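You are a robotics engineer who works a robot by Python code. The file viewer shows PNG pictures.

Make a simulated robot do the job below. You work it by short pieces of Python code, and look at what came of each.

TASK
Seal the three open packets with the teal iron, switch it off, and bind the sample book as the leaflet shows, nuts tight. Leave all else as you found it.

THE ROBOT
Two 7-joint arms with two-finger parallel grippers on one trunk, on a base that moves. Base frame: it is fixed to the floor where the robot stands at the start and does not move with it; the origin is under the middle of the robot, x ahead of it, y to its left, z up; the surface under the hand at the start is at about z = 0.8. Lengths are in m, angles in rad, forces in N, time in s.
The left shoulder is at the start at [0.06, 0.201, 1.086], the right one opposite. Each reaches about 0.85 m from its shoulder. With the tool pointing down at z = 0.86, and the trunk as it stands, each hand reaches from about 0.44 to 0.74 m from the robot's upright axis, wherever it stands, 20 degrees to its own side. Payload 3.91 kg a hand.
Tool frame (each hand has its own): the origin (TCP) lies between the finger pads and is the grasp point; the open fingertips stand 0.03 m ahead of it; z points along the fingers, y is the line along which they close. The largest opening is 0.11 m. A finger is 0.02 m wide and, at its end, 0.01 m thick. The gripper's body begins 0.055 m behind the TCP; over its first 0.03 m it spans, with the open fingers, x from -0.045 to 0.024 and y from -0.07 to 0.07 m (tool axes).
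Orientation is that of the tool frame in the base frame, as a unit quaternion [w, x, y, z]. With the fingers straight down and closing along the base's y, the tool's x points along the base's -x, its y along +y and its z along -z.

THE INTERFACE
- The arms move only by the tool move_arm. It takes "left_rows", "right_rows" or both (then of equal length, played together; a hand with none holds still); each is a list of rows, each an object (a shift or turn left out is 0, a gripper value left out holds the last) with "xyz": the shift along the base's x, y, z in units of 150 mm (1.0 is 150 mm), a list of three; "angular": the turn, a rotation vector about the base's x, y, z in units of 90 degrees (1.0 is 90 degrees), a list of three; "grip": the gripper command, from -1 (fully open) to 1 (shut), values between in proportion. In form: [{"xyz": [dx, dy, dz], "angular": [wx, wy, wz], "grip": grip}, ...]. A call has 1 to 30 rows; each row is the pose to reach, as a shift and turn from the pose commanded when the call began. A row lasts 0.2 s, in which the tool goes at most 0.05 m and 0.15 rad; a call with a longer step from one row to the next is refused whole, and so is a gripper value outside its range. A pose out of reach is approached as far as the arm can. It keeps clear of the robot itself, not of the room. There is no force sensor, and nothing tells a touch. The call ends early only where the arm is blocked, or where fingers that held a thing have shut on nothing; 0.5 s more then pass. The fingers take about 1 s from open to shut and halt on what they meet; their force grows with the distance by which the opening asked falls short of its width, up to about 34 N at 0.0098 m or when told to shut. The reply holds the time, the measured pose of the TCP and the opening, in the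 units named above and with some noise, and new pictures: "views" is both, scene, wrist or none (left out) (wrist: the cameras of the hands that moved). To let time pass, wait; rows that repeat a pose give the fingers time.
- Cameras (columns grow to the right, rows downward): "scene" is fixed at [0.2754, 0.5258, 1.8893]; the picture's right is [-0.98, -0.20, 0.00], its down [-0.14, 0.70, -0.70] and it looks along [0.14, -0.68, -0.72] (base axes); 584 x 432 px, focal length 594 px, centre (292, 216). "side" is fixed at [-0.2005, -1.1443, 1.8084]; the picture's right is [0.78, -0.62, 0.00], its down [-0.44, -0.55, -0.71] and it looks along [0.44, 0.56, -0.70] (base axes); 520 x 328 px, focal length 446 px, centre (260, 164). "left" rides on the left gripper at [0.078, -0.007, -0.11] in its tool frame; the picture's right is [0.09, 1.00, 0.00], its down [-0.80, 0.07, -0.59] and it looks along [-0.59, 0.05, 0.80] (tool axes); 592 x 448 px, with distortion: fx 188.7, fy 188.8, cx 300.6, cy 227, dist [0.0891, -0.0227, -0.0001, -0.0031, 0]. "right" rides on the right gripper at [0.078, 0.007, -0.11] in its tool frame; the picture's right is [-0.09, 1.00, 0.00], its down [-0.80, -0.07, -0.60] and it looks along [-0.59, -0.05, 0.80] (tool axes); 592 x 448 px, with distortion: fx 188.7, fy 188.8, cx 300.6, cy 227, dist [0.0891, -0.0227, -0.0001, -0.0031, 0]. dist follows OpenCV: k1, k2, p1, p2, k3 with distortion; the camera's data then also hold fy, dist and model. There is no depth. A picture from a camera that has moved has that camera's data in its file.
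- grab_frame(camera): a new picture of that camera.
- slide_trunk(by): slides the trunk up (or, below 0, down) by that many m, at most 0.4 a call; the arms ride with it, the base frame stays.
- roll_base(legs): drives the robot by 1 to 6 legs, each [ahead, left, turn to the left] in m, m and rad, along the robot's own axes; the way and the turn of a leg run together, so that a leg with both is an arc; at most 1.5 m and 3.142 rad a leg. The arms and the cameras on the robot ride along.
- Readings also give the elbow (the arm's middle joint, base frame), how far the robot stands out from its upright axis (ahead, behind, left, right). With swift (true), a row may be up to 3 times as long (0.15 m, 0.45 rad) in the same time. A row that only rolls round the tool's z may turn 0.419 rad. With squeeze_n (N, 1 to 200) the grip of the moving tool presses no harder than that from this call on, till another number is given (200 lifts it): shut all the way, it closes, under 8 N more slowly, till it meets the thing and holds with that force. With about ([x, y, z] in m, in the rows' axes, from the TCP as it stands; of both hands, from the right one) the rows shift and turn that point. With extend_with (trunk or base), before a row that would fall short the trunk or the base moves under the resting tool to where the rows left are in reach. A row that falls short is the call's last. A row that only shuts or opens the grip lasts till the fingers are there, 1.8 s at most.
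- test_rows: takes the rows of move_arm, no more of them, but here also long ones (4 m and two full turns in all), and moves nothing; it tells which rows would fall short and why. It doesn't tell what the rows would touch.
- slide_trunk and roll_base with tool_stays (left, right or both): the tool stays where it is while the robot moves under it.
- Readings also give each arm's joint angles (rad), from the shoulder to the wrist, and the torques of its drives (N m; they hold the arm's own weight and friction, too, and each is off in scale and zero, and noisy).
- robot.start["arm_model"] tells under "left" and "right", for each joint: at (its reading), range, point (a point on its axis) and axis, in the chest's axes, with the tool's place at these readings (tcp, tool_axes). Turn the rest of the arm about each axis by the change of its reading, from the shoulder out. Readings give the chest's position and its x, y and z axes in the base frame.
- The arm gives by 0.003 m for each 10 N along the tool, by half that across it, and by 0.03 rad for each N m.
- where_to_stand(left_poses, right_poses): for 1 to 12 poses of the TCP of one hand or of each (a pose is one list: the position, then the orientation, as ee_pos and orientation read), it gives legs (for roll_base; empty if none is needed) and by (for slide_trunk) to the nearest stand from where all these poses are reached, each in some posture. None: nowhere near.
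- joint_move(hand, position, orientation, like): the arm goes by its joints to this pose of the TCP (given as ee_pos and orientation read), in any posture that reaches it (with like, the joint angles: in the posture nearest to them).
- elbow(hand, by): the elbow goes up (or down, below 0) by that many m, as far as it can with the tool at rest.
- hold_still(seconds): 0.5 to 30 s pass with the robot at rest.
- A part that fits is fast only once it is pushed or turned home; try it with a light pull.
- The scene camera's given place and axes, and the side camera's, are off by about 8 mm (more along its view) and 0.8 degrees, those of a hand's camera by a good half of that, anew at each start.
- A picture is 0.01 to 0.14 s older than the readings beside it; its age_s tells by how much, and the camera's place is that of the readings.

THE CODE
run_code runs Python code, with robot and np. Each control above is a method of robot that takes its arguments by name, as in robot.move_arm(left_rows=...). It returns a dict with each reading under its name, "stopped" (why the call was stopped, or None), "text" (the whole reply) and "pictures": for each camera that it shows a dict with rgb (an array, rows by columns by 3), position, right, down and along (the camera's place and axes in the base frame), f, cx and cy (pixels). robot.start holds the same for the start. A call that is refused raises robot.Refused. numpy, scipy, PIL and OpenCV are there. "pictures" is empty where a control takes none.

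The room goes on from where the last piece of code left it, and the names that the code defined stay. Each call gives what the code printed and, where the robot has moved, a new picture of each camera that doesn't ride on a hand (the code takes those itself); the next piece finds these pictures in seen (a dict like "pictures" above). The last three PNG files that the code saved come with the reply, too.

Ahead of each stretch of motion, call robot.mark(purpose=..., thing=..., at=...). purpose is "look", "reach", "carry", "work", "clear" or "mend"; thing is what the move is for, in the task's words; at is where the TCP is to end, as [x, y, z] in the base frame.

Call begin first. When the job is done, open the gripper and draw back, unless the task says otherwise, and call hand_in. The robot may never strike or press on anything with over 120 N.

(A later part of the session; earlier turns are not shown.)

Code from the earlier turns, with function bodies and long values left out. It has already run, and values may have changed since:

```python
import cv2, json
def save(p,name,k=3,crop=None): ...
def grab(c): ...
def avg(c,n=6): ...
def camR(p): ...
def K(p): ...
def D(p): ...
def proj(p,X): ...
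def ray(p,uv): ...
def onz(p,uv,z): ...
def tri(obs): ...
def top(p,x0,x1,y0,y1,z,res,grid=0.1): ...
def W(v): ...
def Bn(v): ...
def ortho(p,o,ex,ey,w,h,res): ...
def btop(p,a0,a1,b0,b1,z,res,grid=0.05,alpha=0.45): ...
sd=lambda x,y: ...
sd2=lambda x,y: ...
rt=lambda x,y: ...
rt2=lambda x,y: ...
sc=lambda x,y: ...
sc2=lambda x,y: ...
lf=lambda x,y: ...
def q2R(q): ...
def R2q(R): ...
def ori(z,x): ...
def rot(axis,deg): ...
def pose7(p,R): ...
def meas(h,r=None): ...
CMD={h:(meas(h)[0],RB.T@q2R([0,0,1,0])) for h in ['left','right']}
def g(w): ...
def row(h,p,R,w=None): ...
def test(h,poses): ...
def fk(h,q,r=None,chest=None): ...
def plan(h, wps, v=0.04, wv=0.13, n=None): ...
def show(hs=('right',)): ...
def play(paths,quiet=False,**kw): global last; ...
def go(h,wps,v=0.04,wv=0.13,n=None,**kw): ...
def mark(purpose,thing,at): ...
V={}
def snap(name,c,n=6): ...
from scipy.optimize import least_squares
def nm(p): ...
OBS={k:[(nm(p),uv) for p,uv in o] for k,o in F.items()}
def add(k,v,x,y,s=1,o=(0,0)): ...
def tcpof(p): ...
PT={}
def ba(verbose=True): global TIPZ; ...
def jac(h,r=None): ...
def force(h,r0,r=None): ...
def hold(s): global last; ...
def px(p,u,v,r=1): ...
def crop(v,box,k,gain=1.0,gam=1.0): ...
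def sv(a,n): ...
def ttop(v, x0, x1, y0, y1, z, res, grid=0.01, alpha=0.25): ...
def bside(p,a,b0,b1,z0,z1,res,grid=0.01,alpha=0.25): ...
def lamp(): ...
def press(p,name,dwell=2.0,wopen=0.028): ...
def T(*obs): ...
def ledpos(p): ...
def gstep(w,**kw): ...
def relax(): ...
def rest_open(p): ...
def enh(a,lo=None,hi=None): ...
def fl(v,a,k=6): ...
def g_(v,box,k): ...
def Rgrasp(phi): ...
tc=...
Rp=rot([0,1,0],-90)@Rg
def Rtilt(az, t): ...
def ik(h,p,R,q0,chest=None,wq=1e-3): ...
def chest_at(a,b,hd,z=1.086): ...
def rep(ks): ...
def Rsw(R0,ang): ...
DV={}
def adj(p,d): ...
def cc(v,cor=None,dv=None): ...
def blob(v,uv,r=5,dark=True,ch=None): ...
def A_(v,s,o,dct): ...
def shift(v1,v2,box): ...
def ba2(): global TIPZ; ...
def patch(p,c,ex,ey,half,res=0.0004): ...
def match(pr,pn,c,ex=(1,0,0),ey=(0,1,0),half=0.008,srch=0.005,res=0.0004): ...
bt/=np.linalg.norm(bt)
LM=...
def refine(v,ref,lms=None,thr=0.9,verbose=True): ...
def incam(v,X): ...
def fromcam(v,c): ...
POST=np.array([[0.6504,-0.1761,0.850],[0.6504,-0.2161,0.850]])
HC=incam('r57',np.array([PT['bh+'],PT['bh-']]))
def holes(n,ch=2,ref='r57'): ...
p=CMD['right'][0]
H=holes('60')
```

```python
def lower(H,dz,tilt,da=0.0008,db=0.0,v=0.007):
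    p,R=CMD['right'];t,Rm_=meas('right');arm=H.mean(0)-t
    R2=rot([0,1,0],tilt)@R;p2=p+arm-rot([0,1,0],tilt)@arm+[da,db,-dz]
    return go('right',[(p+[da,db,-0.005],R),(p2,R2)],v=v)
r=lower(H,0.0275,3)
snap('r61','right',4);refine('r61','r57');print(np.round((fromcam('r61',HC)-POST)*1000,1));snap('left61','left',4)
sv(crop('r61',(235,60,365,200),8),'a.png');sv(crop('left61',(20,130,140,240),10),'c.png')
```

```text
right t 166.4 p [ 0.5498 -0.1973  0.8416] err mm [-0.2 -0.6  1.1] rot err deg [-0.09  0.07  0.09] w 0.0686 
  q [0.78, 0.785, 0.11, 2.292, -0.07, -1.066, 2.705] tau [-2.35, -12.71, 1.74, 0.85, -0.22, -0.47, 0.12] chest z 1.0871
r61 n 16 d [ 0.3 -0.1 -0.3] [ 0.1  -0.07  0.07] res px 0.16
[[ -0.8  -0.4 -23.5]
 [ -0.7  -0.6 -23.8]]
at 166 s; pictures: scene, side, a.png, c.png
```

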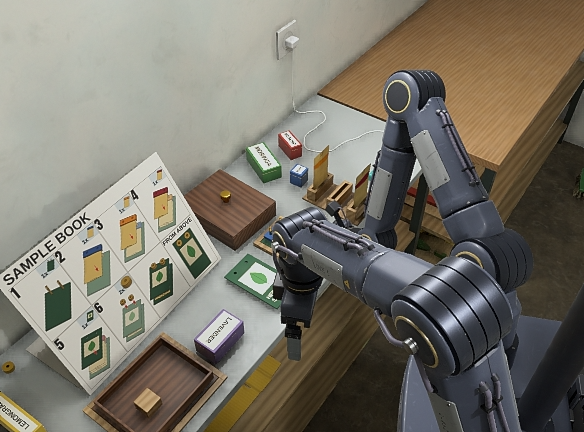

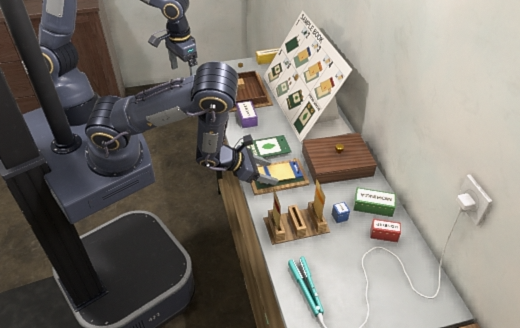

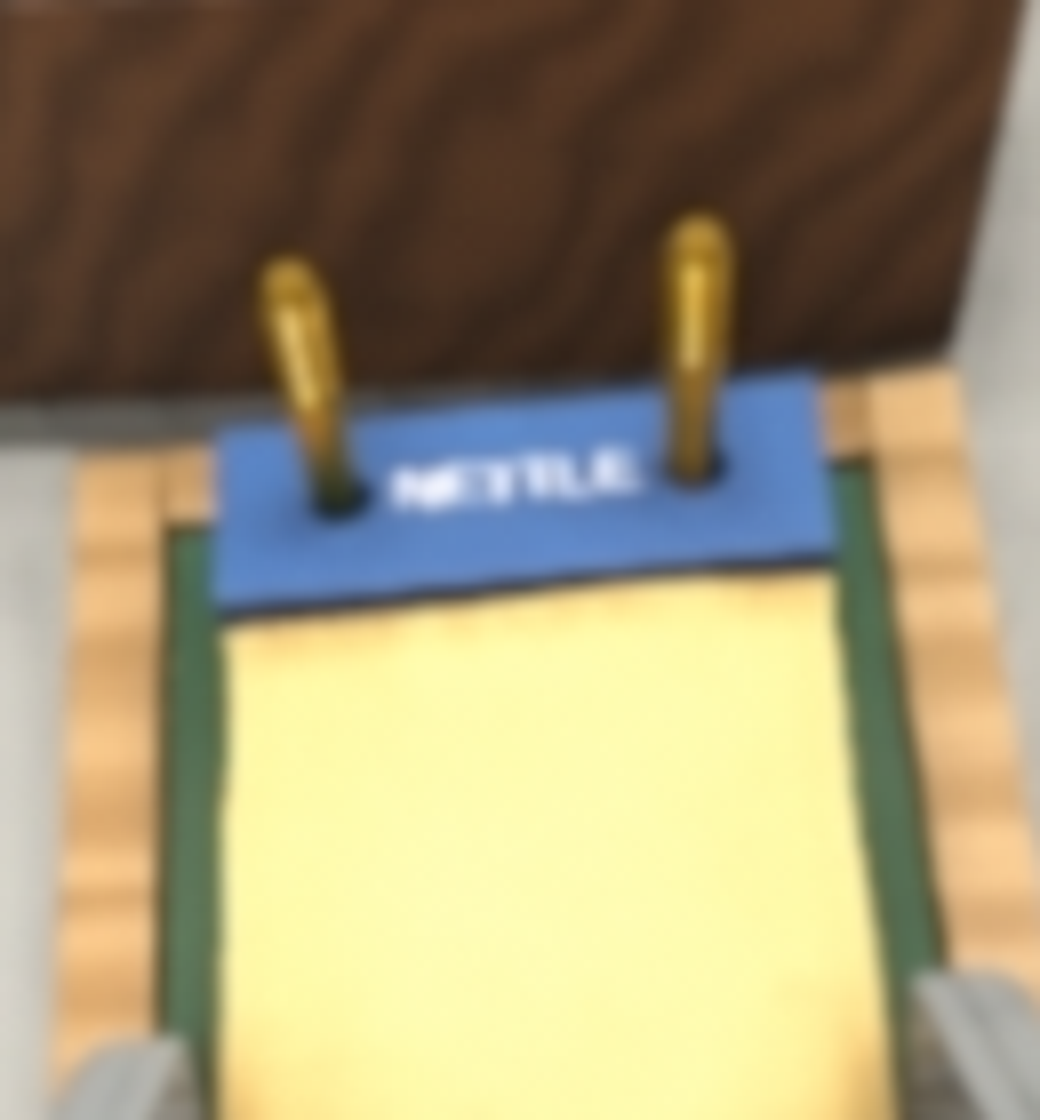

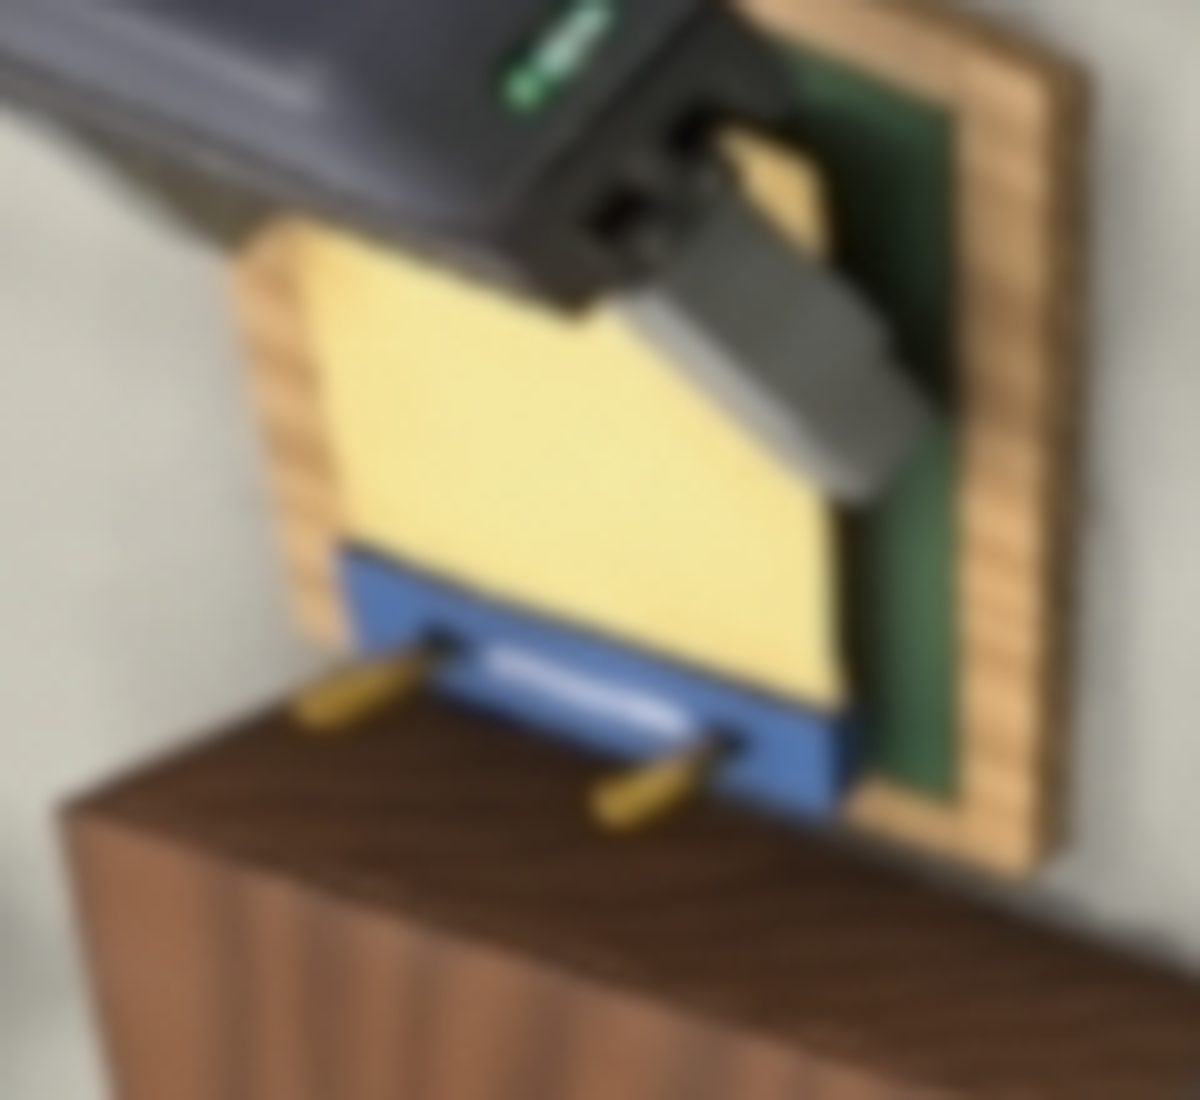

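```python
for k,(x,y) in {'post+ t':(290,280),'post- t':(698,238)}.items(): print(k,proj(cc('r61'),W(PT[k]))-(235+x/8,60+y/8));add(k,'r61',x,y,8,(235,60))
mark('clear','blue packet',(0.55,-0.197,0.89))
p,R=CMD['right'];play({'right':[(p,R,0.09)]},squeeze_n=200)
snap('r62','right',4);refine('r62','r57');snap('left62','left',4);refine('left62','left57')
sv(np.hstack([crop(v,(235,60,365,255),5.5) for v in ['r61','r62']]),'a.png');sv(crop('left62',(20,130,140,240),10),'c.png')
Ro=Rgrasp(22);co=np.array((0.6485,-0.391,0.897))
wpo=[((0.55,-0.2,0.89),R,0.09),(tc((0.60,-0.27,0.965),Rgrasp(-12)),Rgrasp(-12),0.09),(tc((0.643,-0.375,0.962),Rgrasp(16)),Rgrasp(16),0.09),(tc(co+[0,0,0.052],Ro),Ro,0.09)]
test('right',[w[:2] for w in wpo]+[(tc(co,Ro),Ro),(tc(co+[0,0,0.045],Ro),Ro)])
```

```text
post+ t [0.4914 1.4519]
post- t [-0.0906  1.6098]
right t 167.1 p [ 0.5496 -0.1978  0.8412] err mm [-0.4 -1.1  0.7] rot err deg [0.11 0.11 0.19] w 0.0894 
  q [0.782, 0.785, 0.11, 2.292, -0.072, -1.063, 2.705] tau [-3.35, -13.34, 1.86, 0.4, -0.28, -0.75, 0.06] chest z 1.0871
r62 n 16 d [-0.3 -0.2  0.3] [ 0.11 -0.    0.04] res px 0.14
left62 n 15 d [ 0.3 -0.1  0.1] [-0.01 -0.01  0.02] res px 0.05
every row is in reach
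at 167 s; pictures: scene, side, a.png, c.png
```

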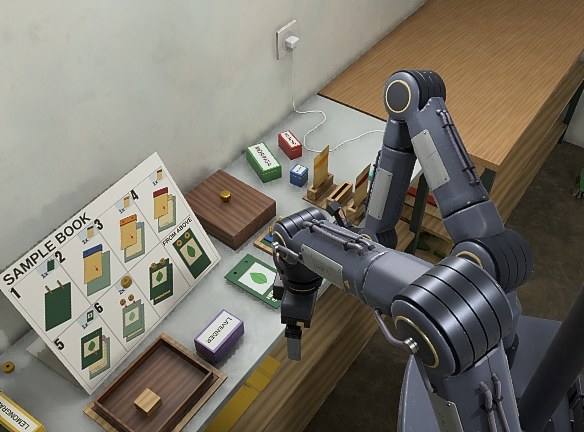

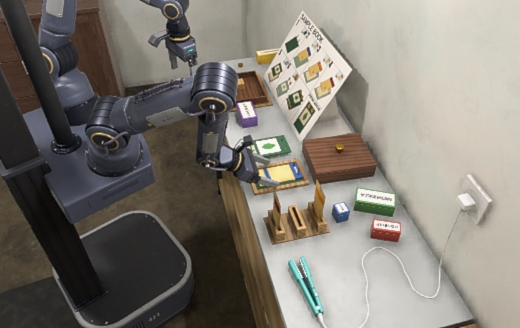

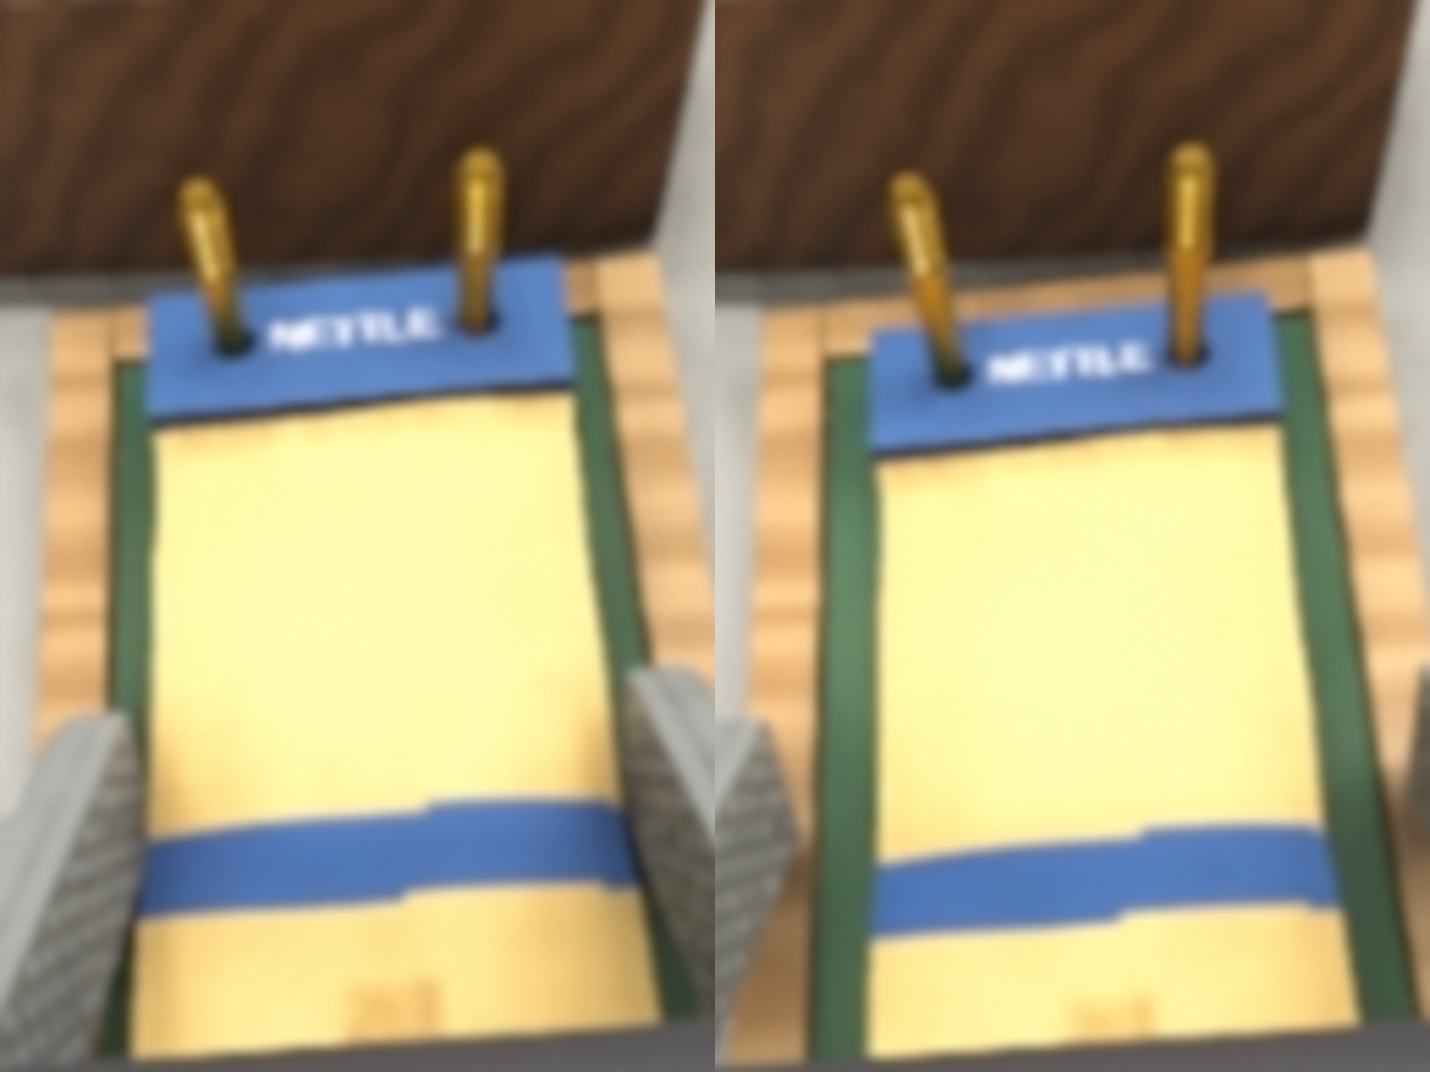

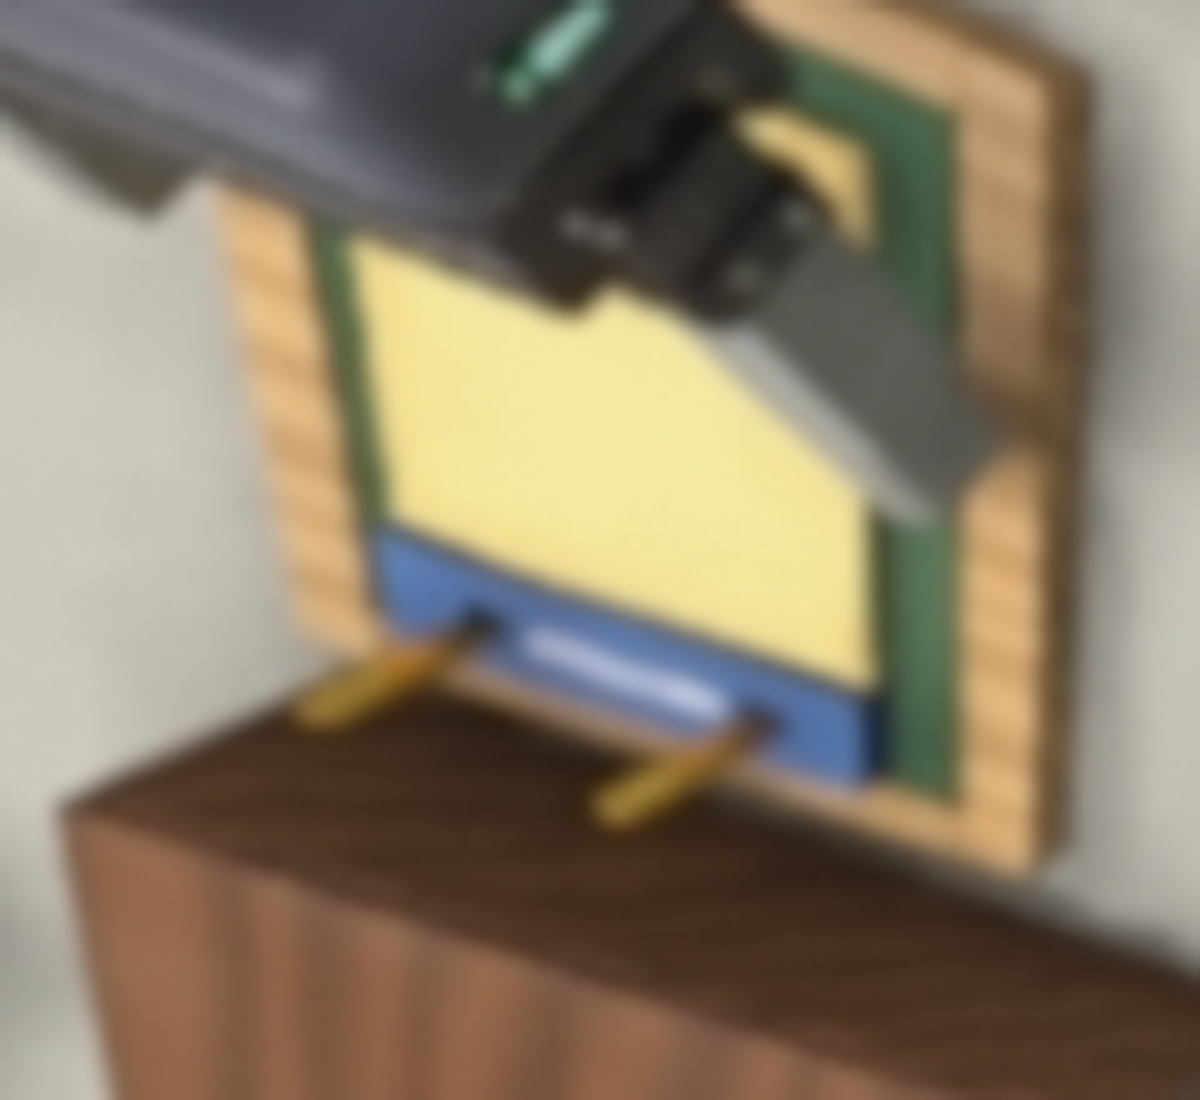

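```python
snap('scA','scene',4);snap('sdA','side',4);snap('rA','right',4)
save(V['scA'],'a.png',2);save(V['sdA'],'b.png',2);save(V['rA'],'c.png',2)
print({k:np.round(v,4).tolist() for k,v in PT.items()})
```

```text
{'red-': [0.5286, -0.4266, 0.9433], 'red+': [0.5283, -0.3579, 0.9425], 'blue-': [0.5887, -0.4254, 0.9433], 'blue+': [0.5892, -0.3571, 0.9421], 'or-': [0.6493, -0.4264, 0.9434], 'or+': [0.6494, -0.3576, 0.9433], 'rack n-': [0.5045, -0.4393, 0.8066], 'rack n+': [0.5042, -0.3442, 0.8048], 'jig n-': [0.5006, -0.2517, 0.812], 'jig n+': [0.5003, -0.14, 0.8126], 'jig f-': [0.6767, -0.2517, 0.8129], 'jig f+': [0.6749, -0.1391, 0.8126], 'post- b': [0.6504, -0.2159, 0.8124], 'post+ b': [0.6504, -0.1761, 0.8125], 'post- t': [0.6503, -0.216, 0.85], 'post+ t': [0.6505, -0.1762, 0.85], 'cov n-': [0.5121, -0.1042, 0.8135], 'cov n+': [0.5123, -0.017, 0.814], 'cov f-': [0.6632, -0.104, 0.8137], 'cov f+': [0.6637, -0.0166, 0.8138], 'button': [0.5655, -0.6298, 0.8268], 'hinge': [0.5584, -0.6639, 0.824], 'knob': [0.7934, -0.1843, 0.8747], 'leaf tr': [0.862, -0.0532, 1.064], 'leaf bl': [0.6899, 0.36, 0.8076], 'leaf br': [0.7106, -0.0612, 0.804], 'led': [0.5655, -0.6102, 0.824], 'plF in': [0.5598, -0.5756, 0.8217], 'plN in': [0.5484, -0.5763, 0.8195], 'ros a': [0.7884, -0.4531, 0.8446], 'ros b': [0.8562, -0.4844, 0.8456], 'ros c': [0.8403, -0.5161, 0.8475], 'ros d': [0.7719, -0.4837, 0.8473], 'blkO +n': [0.6357, -0.3491, 0.8415], 'blkO +f': [0.6614, -0.3481, 0.8415], 'blkO -n': [0.6364, -0.4344, 0.8409], 'blkO -f': [0.6617, -0.4345, 0.8408], 'blkR +n': [0.5163, -0.3488, 0.8395], 'blkR -n': [0.516, -0.4347, 0.8415], 'blkR +f': [0.5418, -0.3486, 0.8404], 'blkR -f': [0.5415, -0.434, 0.8417], 'o2+': [0.649, -0.3563, 0.9435], 'o2-': [0.6485, -0.4258, 0.9429], 'b2+': [0.5883, -0.3562,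 0.9435], 'b2-': [0.5882, -0.425, 0.9434], 'r2+': [0.5291, -0.3568, 0.9441], 'r2-': [0.5281, -0.4263, 0.9438], 'lab f-': [0.6319, -0.0942, 0.8142], 'lab n-': [0.5605, -0.0939, 0.8143], 'lab n+': [0.5605, -0.0265, 0.8141], 'leaf tip': [0.6243, -0.0602, 0.814], 'leaf base': [0.5734, -0.0602, 0.8137], 'chole-': [0.6502, -0.0803, 0.8138], 'lav': [0.5632, 0.0103, 0.8427], 'lab f+': [0.6316, -0.0266, 0.814], 'box t+': [0.7026, -0.1001, 0.8506], 'box t-': [0.6957, -0.2562, 0.8499], 'box b+': [0.701, -0.1005, 0.8012], 'bh+': [0.6193, -0.1757, 0.8703], 'bh-': [0.6194, -0.2158, 0.8697], 'chole+': [0.6497, -0.0403, 0.8141]}
at 167 s; pictures: a.png, b.png, c.png
```

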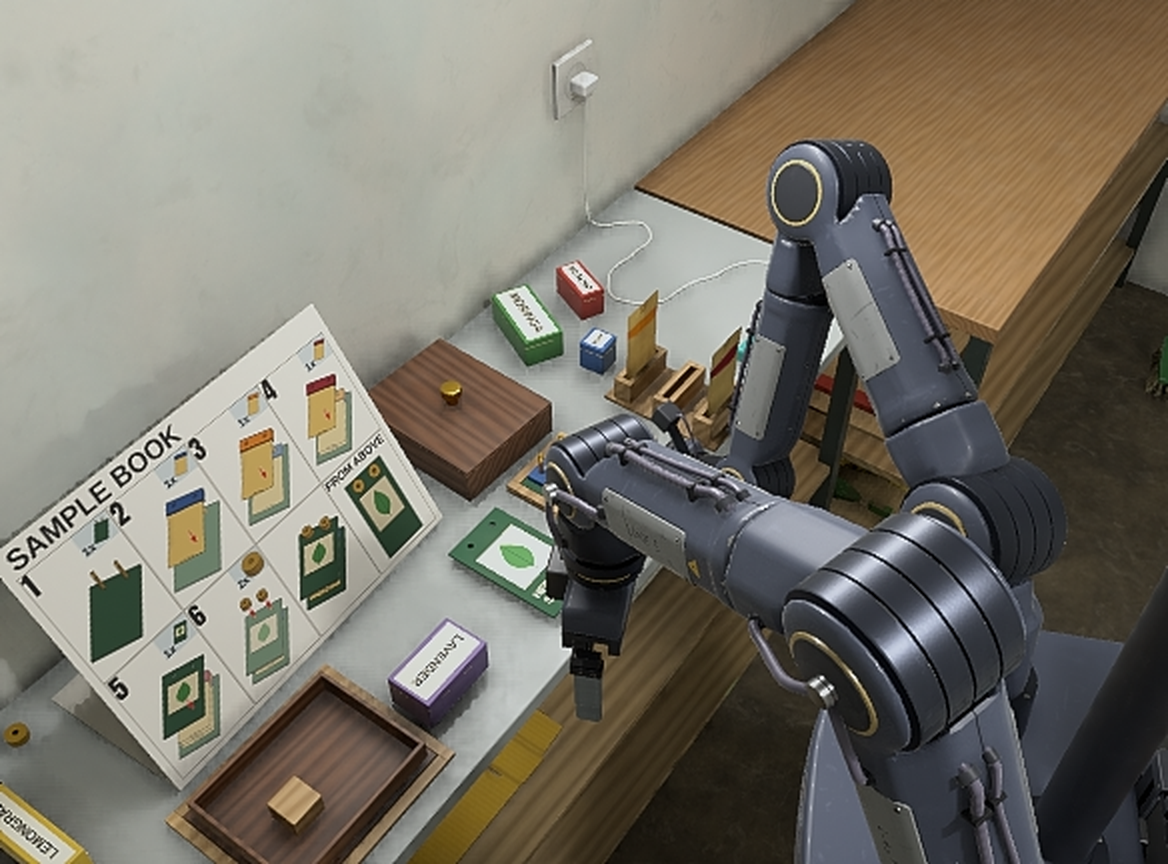

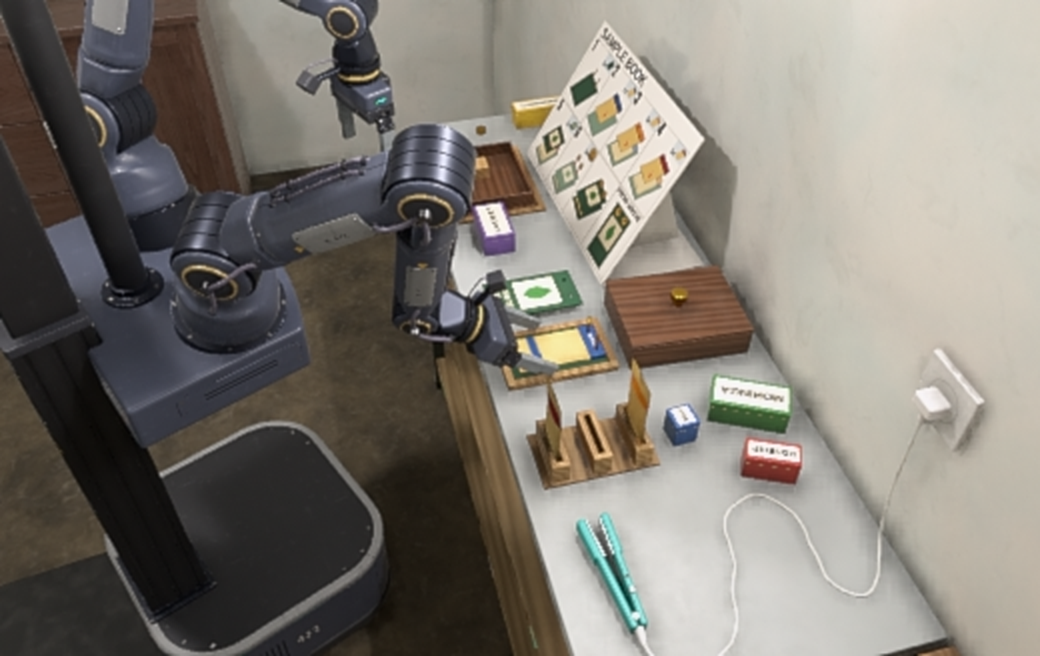

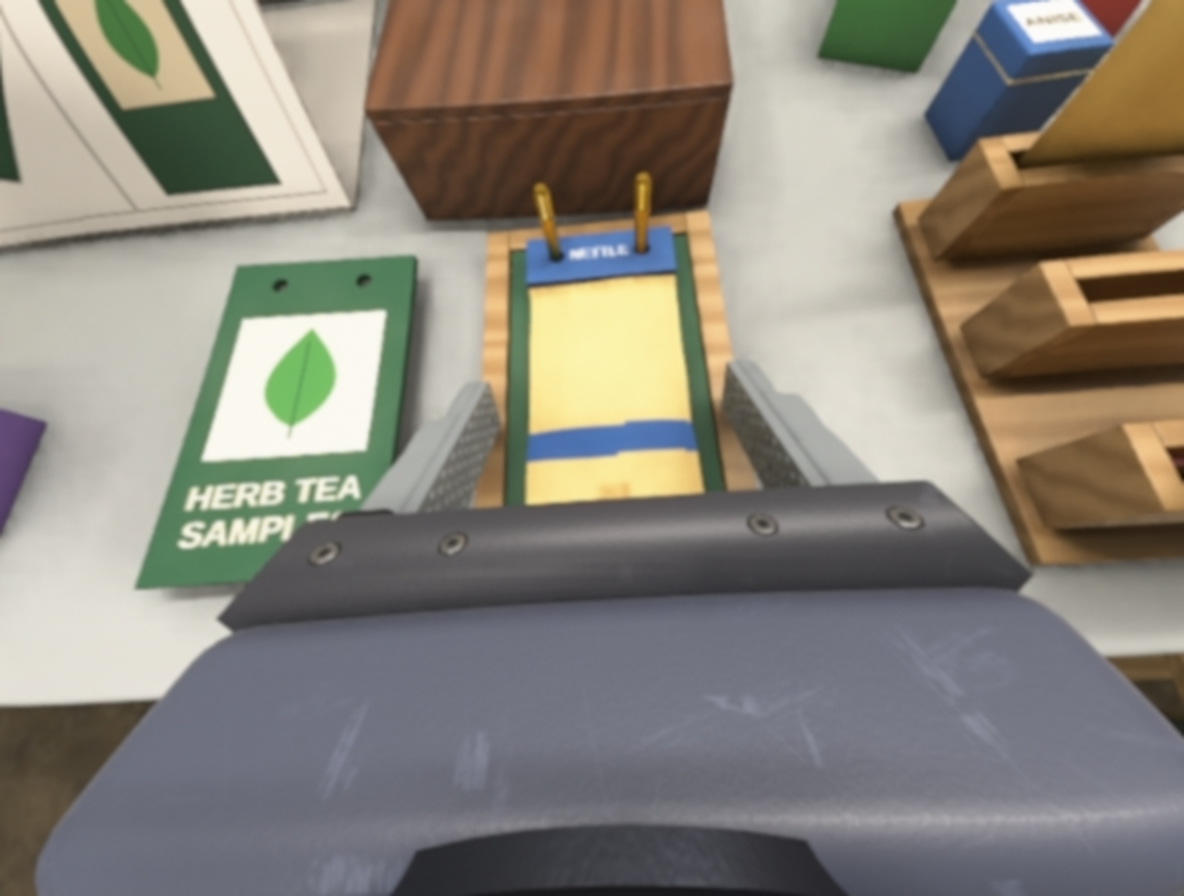

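```python
mark('reach','orange packet',tc(co,Ro))
go('right',wpo,v=0.035,wv=0.12)
snap('r70','right',4);snap('side70','side',4)
save(V['r70'],'a.png',2)
for k in ['o2+','o2-']: print(k,proj(cc('r70'),W(PT[k]))*2)
```

```text
right t 170.7 p [ 0.659  -0.3923  0.9726] err mm [ 0.8 -1.3 -0.5] rot err deg [ 0.42  0.27 -0.01] w 0.0894 
  q [0.555, 1.1, -1.065, 0.384, 0.536, 1.888, 2.608] tau [-4.65, -20.15, -1.89, -4.76, -0.12, 0.25, 0.09] chest z 1.0871
o2+ [523.2437 390.548 ]
o2- [695.9565 377.1559]
at 171 s; pictures: scene, side, a.png
```

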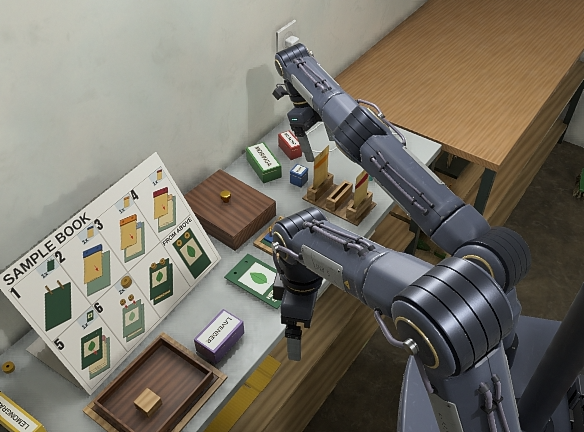

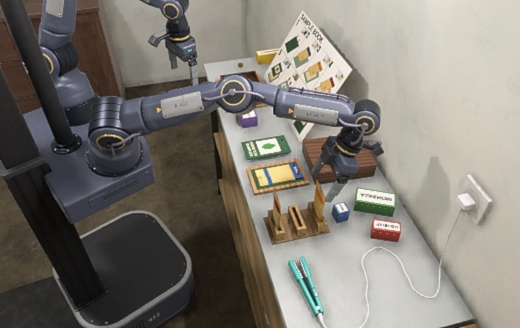

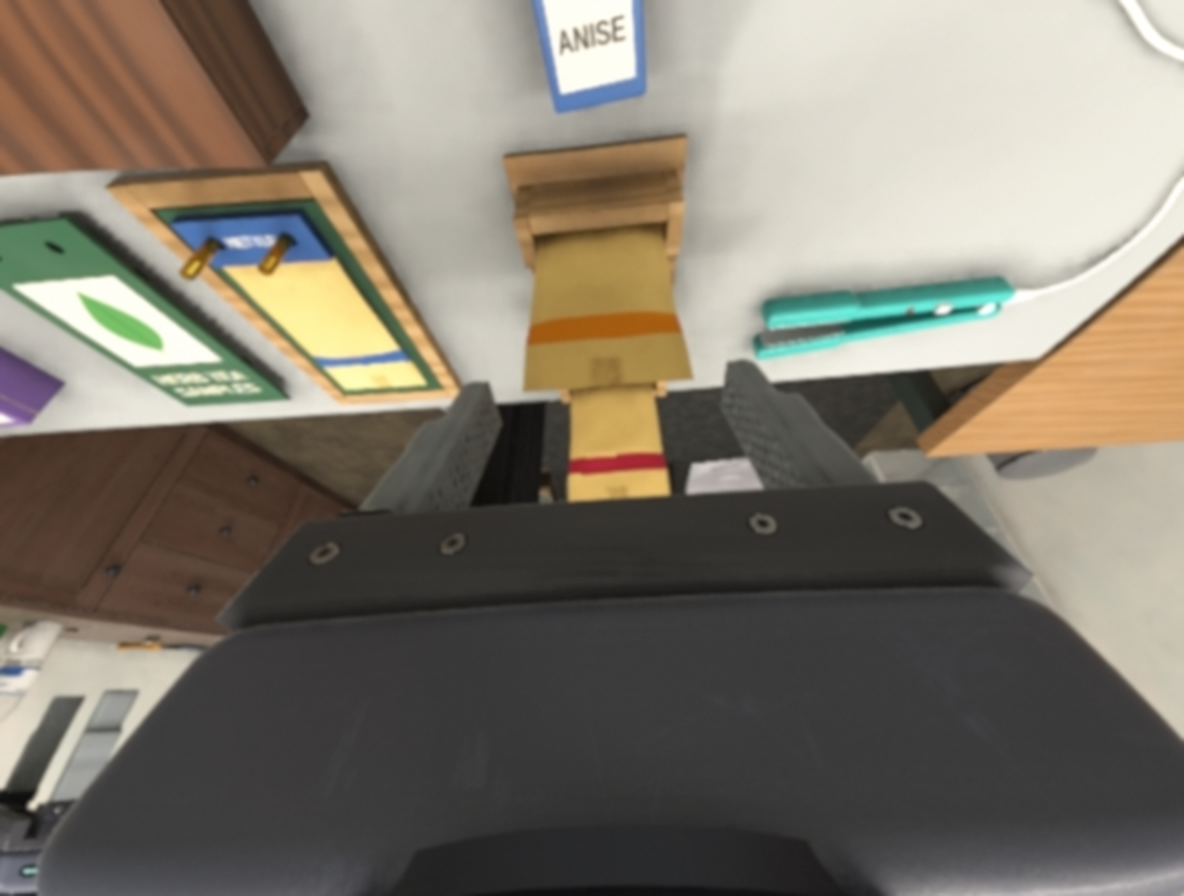

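```python
co=np.array([0.6482,-0.3902,0.897])
go('right',[(tc(co,Ro),Ro,0.085)],v=0.02)
play({'right':[(tc(co,Ro),Ro,0.055)]},squeeze_n=8)
snap('r71','right',4);save(V['r71'],'a.png',2)
```

```text
right t 171.9 p [ 0.6593 -0.3891  0.9201] err mm [ 1.4  1.1 -1. ] rot err deg [0.12 0.07 0.07] w 0.0864 
  q [0.539, 1.154, -1.049, 0.476, 0.534, 1.759, 2.604] tau [-5.13, -20.44, -2.35, -4.35, -0.23, 0.29, 0.07] chest z 1.0871
right t 174.0 p [ 0.6596 -0.3896  0.92  ] err mm [ 1.6  0.6 -1.1] rot err deg [ 0.13  0.44 -0.07] w 0.0689 
  q [0.546, 1.157, -1.045, 0.461, 0.534, 1.772, 2.609] tau [-5.29, -18.86, -1.55, -4.4, 0.07, 0.33, 0.09] chest z 1.0872
at 174 s; pictures: scene, side, a.png
```

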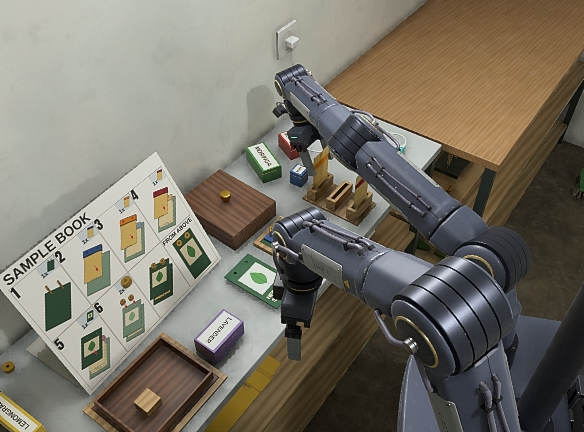

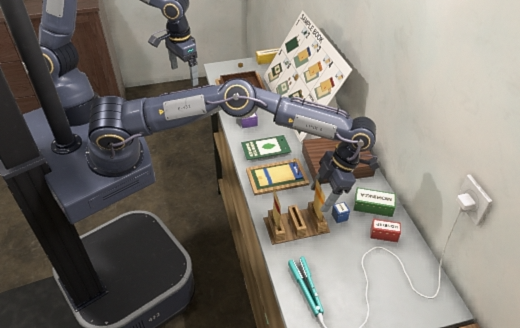

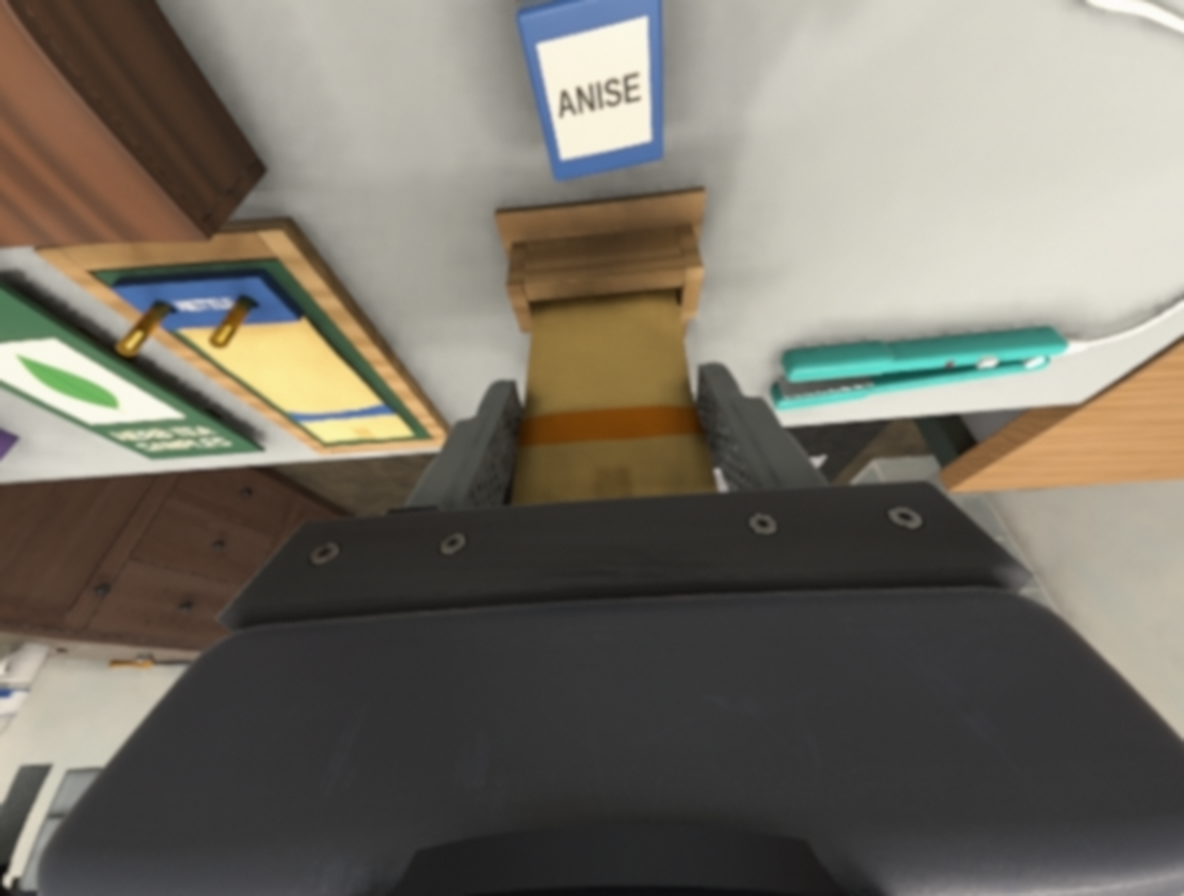

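```python
Rpo=Rsw(Ro,90)
cend=np.array([0.568,-0.1962,0.866])
wp=[(tc(co+[0,0,0.025],Ro),Ro),(tc(co+[0,0,0.050],Ro),Ro),(tc((0.61,-0.30,0.957),Rsw(Ro,10)),Rsw(Ro,10)),(tc((0.568,-0.25,0.947),Rsw(Ro,42)),Rsw(Ro,42)),(tc((0.56,-0.205,0.905),Rsw(Ro,80)),Rsw(Ro,80)),(tc(cend,Rpo),Rpo)]
r=test('right',wp)
```

```text
every row is in reach
at 174 s; pictures: scene, side
```

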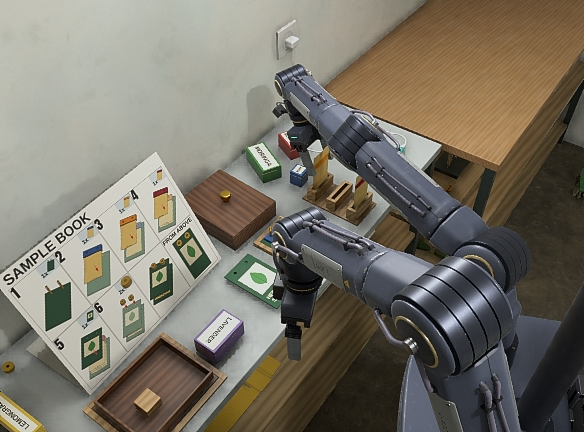

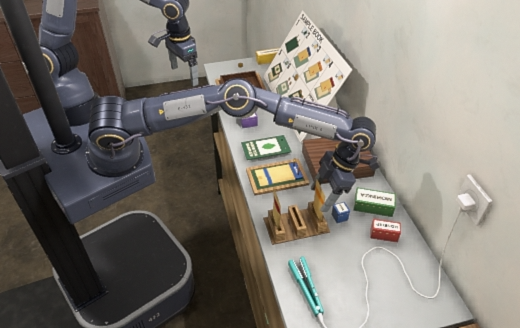

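```python
mark('carry','orange packet',tc(cend-[0,0,0.03],Rpo))
P_=plan('right',wp[:2],v=0.015)
old=CMD['right'];CMD['right']=(P_[-1][0],P_[-1][1]);P2=plan('right',wp[2:],v=0.03,wv=0.11);CMD['right']=old
print(len(P_),len(P2))
play({'right':P_+P2})
snap('r72','right',6);snap('left72','left',6);snap('side72','side',4)
refine('r72','r57');refine('left72','left57')
Hg=np.array([[0.6495,-0.176,0.87],[0.6495,-0.216,0.87]])
print(proj(cc('r72'),W(Hg)),proj(cc('left72'),W(Hg)))
u=proj(cc('r72'),W(Hg)).mean(0).astype(int);ul=proj(cc('left72'),W(Hg)).mean(0).astype(int);print(u,ul)
sv(crop('r72',(u[0]-80,u[1]-50,u[0]+80,u[1]+70),7),'a.png');sv(crop('left72',(ul[0]-50,ul[1]-40,ul[0]+50,ul[1]+40),10),'b.png');save(V['side72'],'c.png',2)
```

```text
4 17
right t 179.0 p [ 0.5464 -0.1979  0.8779] err mm [ 2.5 -1.7  2.2] rot err deg [0.22 0.21 0.29] w 0.0689 
  q [1.042, 0.85, 0.344, 2.358, -0.227, -1.318, 2.55] tau [-2.67, -13.24, 2.36, 1.42, -0.54, -0.85, 0.03] chest z 1.0874
r72 n 15 d [ 0.6 -0.3 -0.7] [0.03 0.06 0.03] res px 0.11
left72 n 12 d [0.1 0.1 0. ] [ 0.   -0.03 -0.01] res px 0.07
[[279.3723 136.4029]
 [319.9516 132.5391]] [[ 71.0426 216.4049]
 [ 39.278  206.3089]]
[299 134] [ 55 211]
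at 179 s; pictures: scene, side, a.png, b.png, c.png
```

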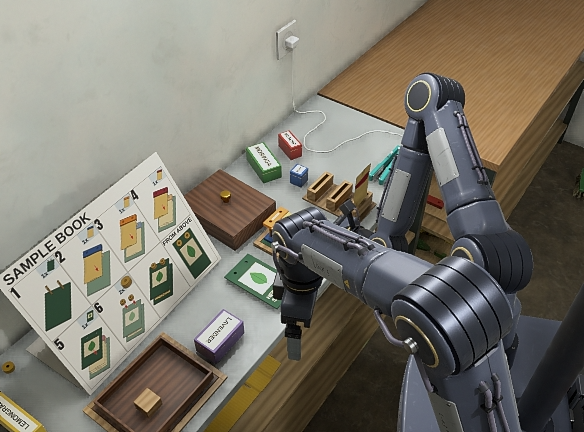

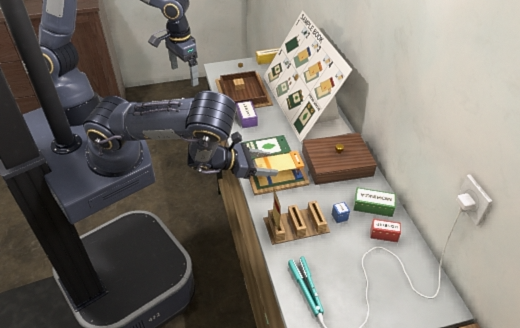

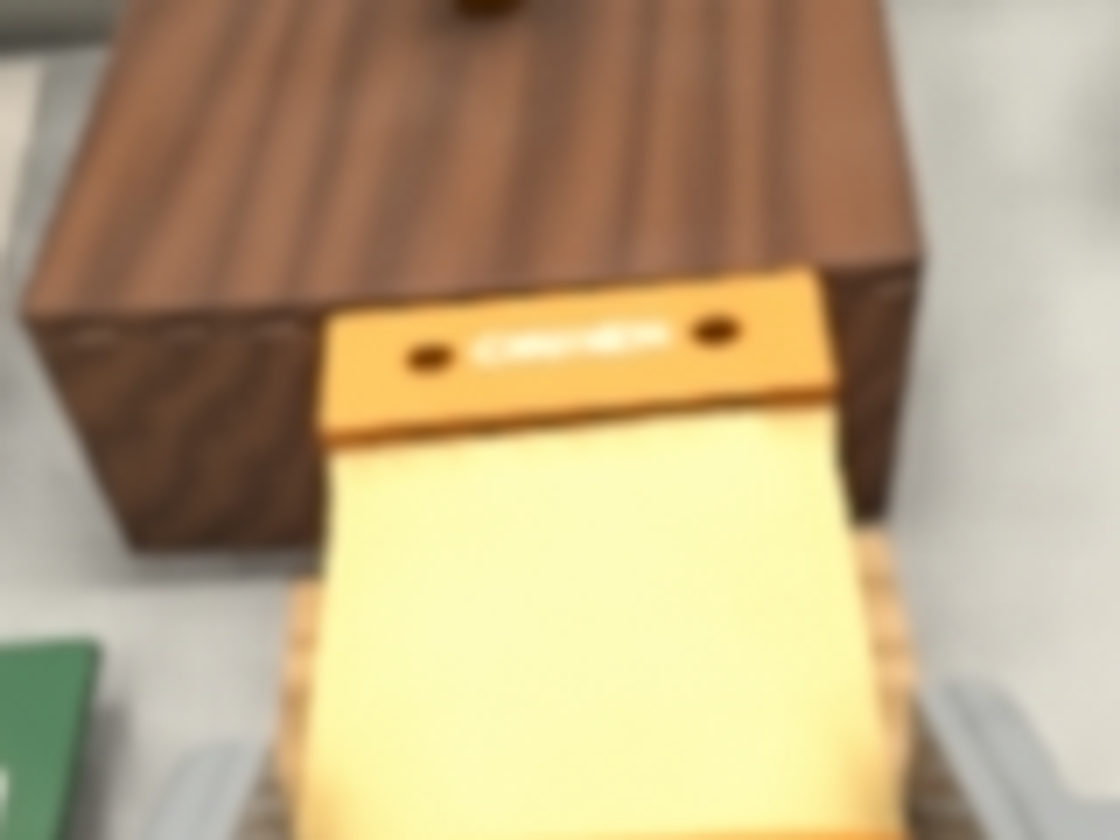

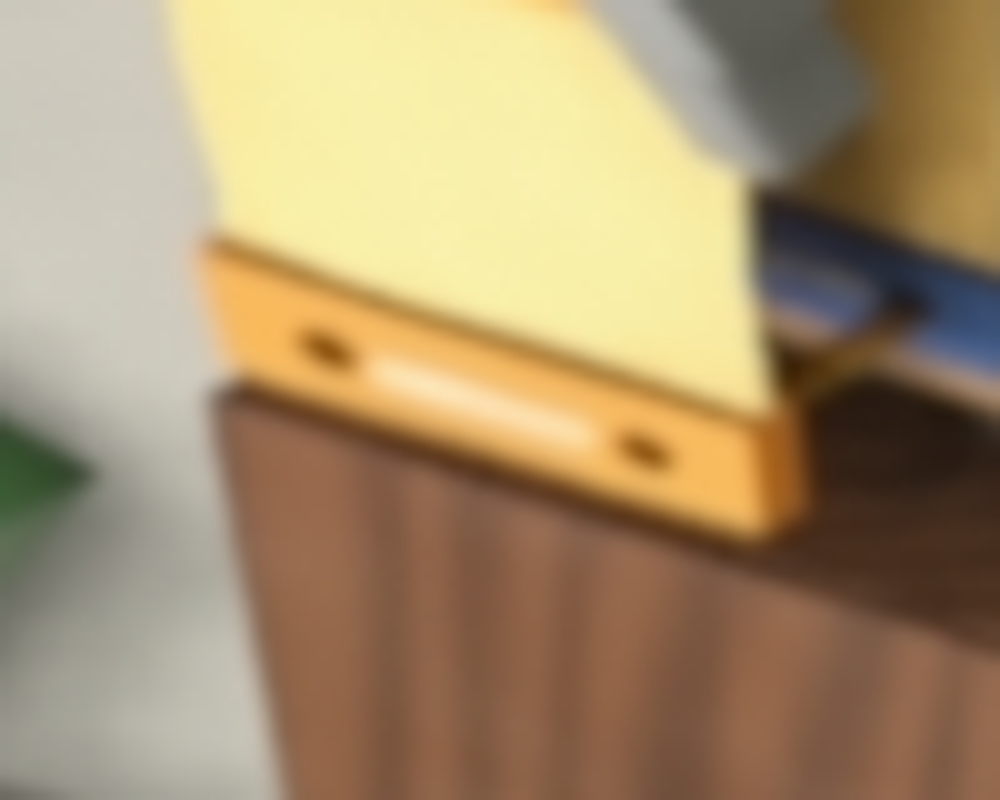

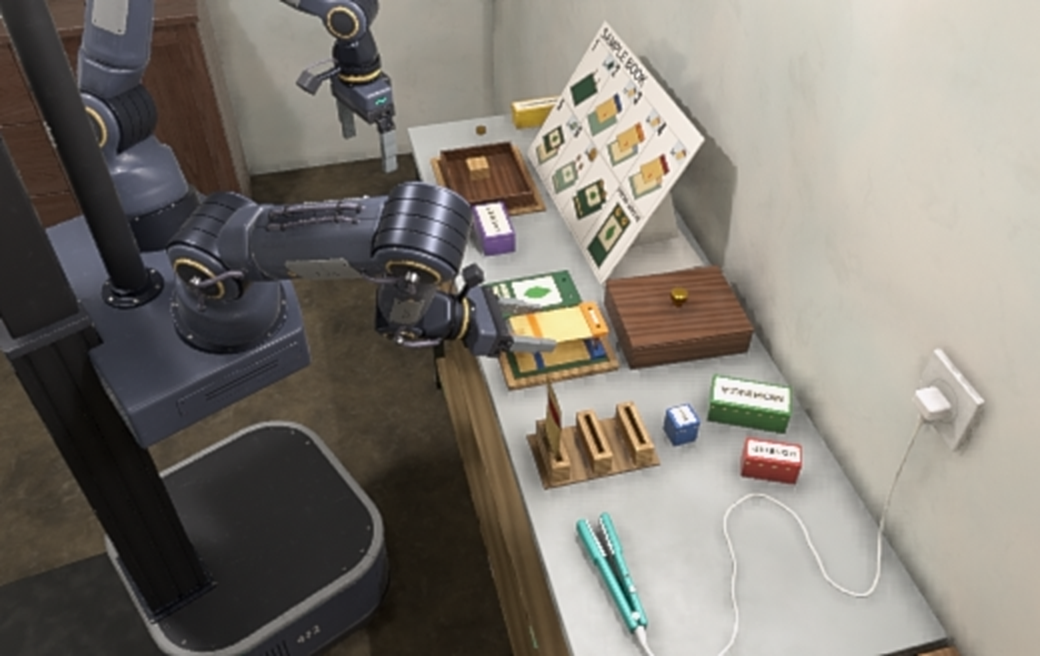

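```python
def findholes(n,urs,uls,ch):
    global HC
    out=[]
    for a,b in zip(urs,uls):
        ur=blob('r'+n,a,5,ch=ch);ul=blob('left'+n,b,3.5,ch=ch)
        X,e=tri([(cc('r'+n),ur),(cc('left'+n),ul)]);out.append(Bn(X));print(ur,ul,Bn(X),e)
    out=np.array(out);HC=incam('r'+n,out);print('spacing',np.linalg.norm(out[0]-out[1]),'holes-posts',np.round((out-POST)*1000,1).tolist());return out
H=findholes('72',[(219+430/7,84+358/7),(219+716/7,84+330/7)],[(5+64.5,171+45.2),(5+32.8,171+34.8)],0)
print(POST)
```

```text
[280.4391 135.2132] [ 69.5456 216.2266] [ 0.6492 -0.1773  0.8711] [array([-0. ,  0.2]), array([-0.1,  0.1])]
[321.3071 131.3494] [ 37.817  206.0874] [ 0.6494 -0.2173  0.8709] [array([-0. ,  0.3]), array([-0.2,  0.1])]
spacing 0.03999795323856527 holes-posts [[-1.2, -1.2, 21.1], [-1.0, -1.2, 20.9]]
[[ 0.6504 -0.1761  0.85  ]
 [ 0.6504 -0.2161  0.85  ]]
at 179 s; pictures: none, as the robot has not moved
```

```python
p,R=CMD['right']
go('right',[(p+[0.0014,0.0008,-0.011],R)],v=0.006)
H=holes('73',ch=0)
```

```text
right t 180.0 p [ 0.5466 -0.1953  0.866 ] err mm [1.3 0.1 1.3] rot err deg [0.1  0.45 0.38] w 0.0689 
  q [1.04, 0.892, 0.333, 2.337, -0.241, -1.335, 2.541] tau [-2.22, -13.31, 2.43, 1.04, -0.68, -0.78, 0.12] chest z 1.0859
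r73 n 16 d [-0.3 -0.1  0.1] [0.09 0.04 0.07] res px 0.09
left73 n 12 d [-0.   0.   0.1] [ 0.01 -0.04  0.  ] res px 0.04
  slip px [ 0.02 -0.23]
  slip px [ 0.05 -0.27]
holes-posts mm (rigid) [[-0.7, 0.4, 9.8], [-0.5, 0.4, 9.6]] (stereo) [[-0.2, 0.5, 9.6], [0.3, 0.3, 9.2]]
at 180 s; pictures: scene, side
```

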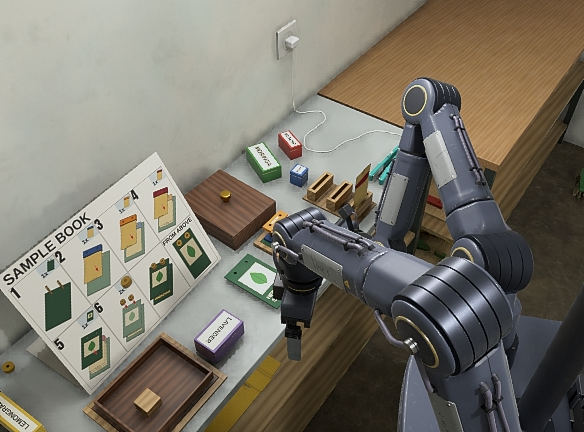

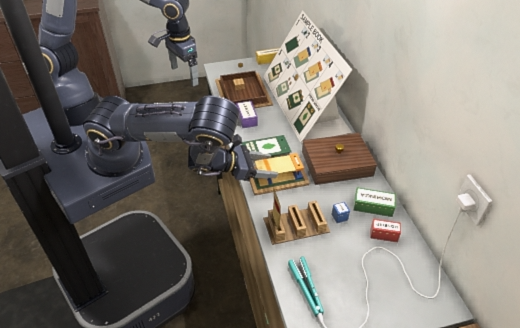

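```python
p,R=CMD['right']
go('right',[(p+[0.0003,-0.0002,-0.008],R)],v=0.003)
H=holes('74',ch=0)
def hv(n):
    u=proj(cc('r'+n),W(H)).mean(0).astype(int);ul=proj(cc('left'+n),W(H)).mean(0).astype(int)
    sv(crop('r'+n,(u[0]-80,u[1]-40,u[0]+80,u[1]+80),7),'a.png');sv(crop('left'+n,(max(0,ul[0]-50),ul[1]-50,max(0,ul[0]-50)+110,ul[1]+30),10),'b.png')
hv('74')
```

```text
right t 181.0 p [ 0.5468 -0.1962  0.8582] err mm [ 1.2 -0.6  1.5] rot err deg [0.07 0.44 0.22] w 0.0689 
  q [1.044, 0.923, 0.323, 2.323, -0.257, -1.349, 2.538] tau [-2.24, -12.7, 2.49, 1.14, -0.67, -0.87, 0.1] chest z 1.0859
r74 n 15 d [-0.1 -0.3  1.6] [0.1  0.01 0.1 ] res px 0.11
left74 n 12 d [0.2 0.  0.2] [-0.01 -0.01  0.03] res px 0.05
  slip px [ 0.06 -0.3 ]
  slip px [ 0.1  -0.34]
holes-posts mm (rigid) [[-1.5, 0.3, 1.3], [-1.3, 0.3, 1.2]] (stereo) [[-1.4, 0.2, 1.5], [-1.4, 0.3, 1.4]]
at 181 s; pictures: scene, side, a.png, b.png
```

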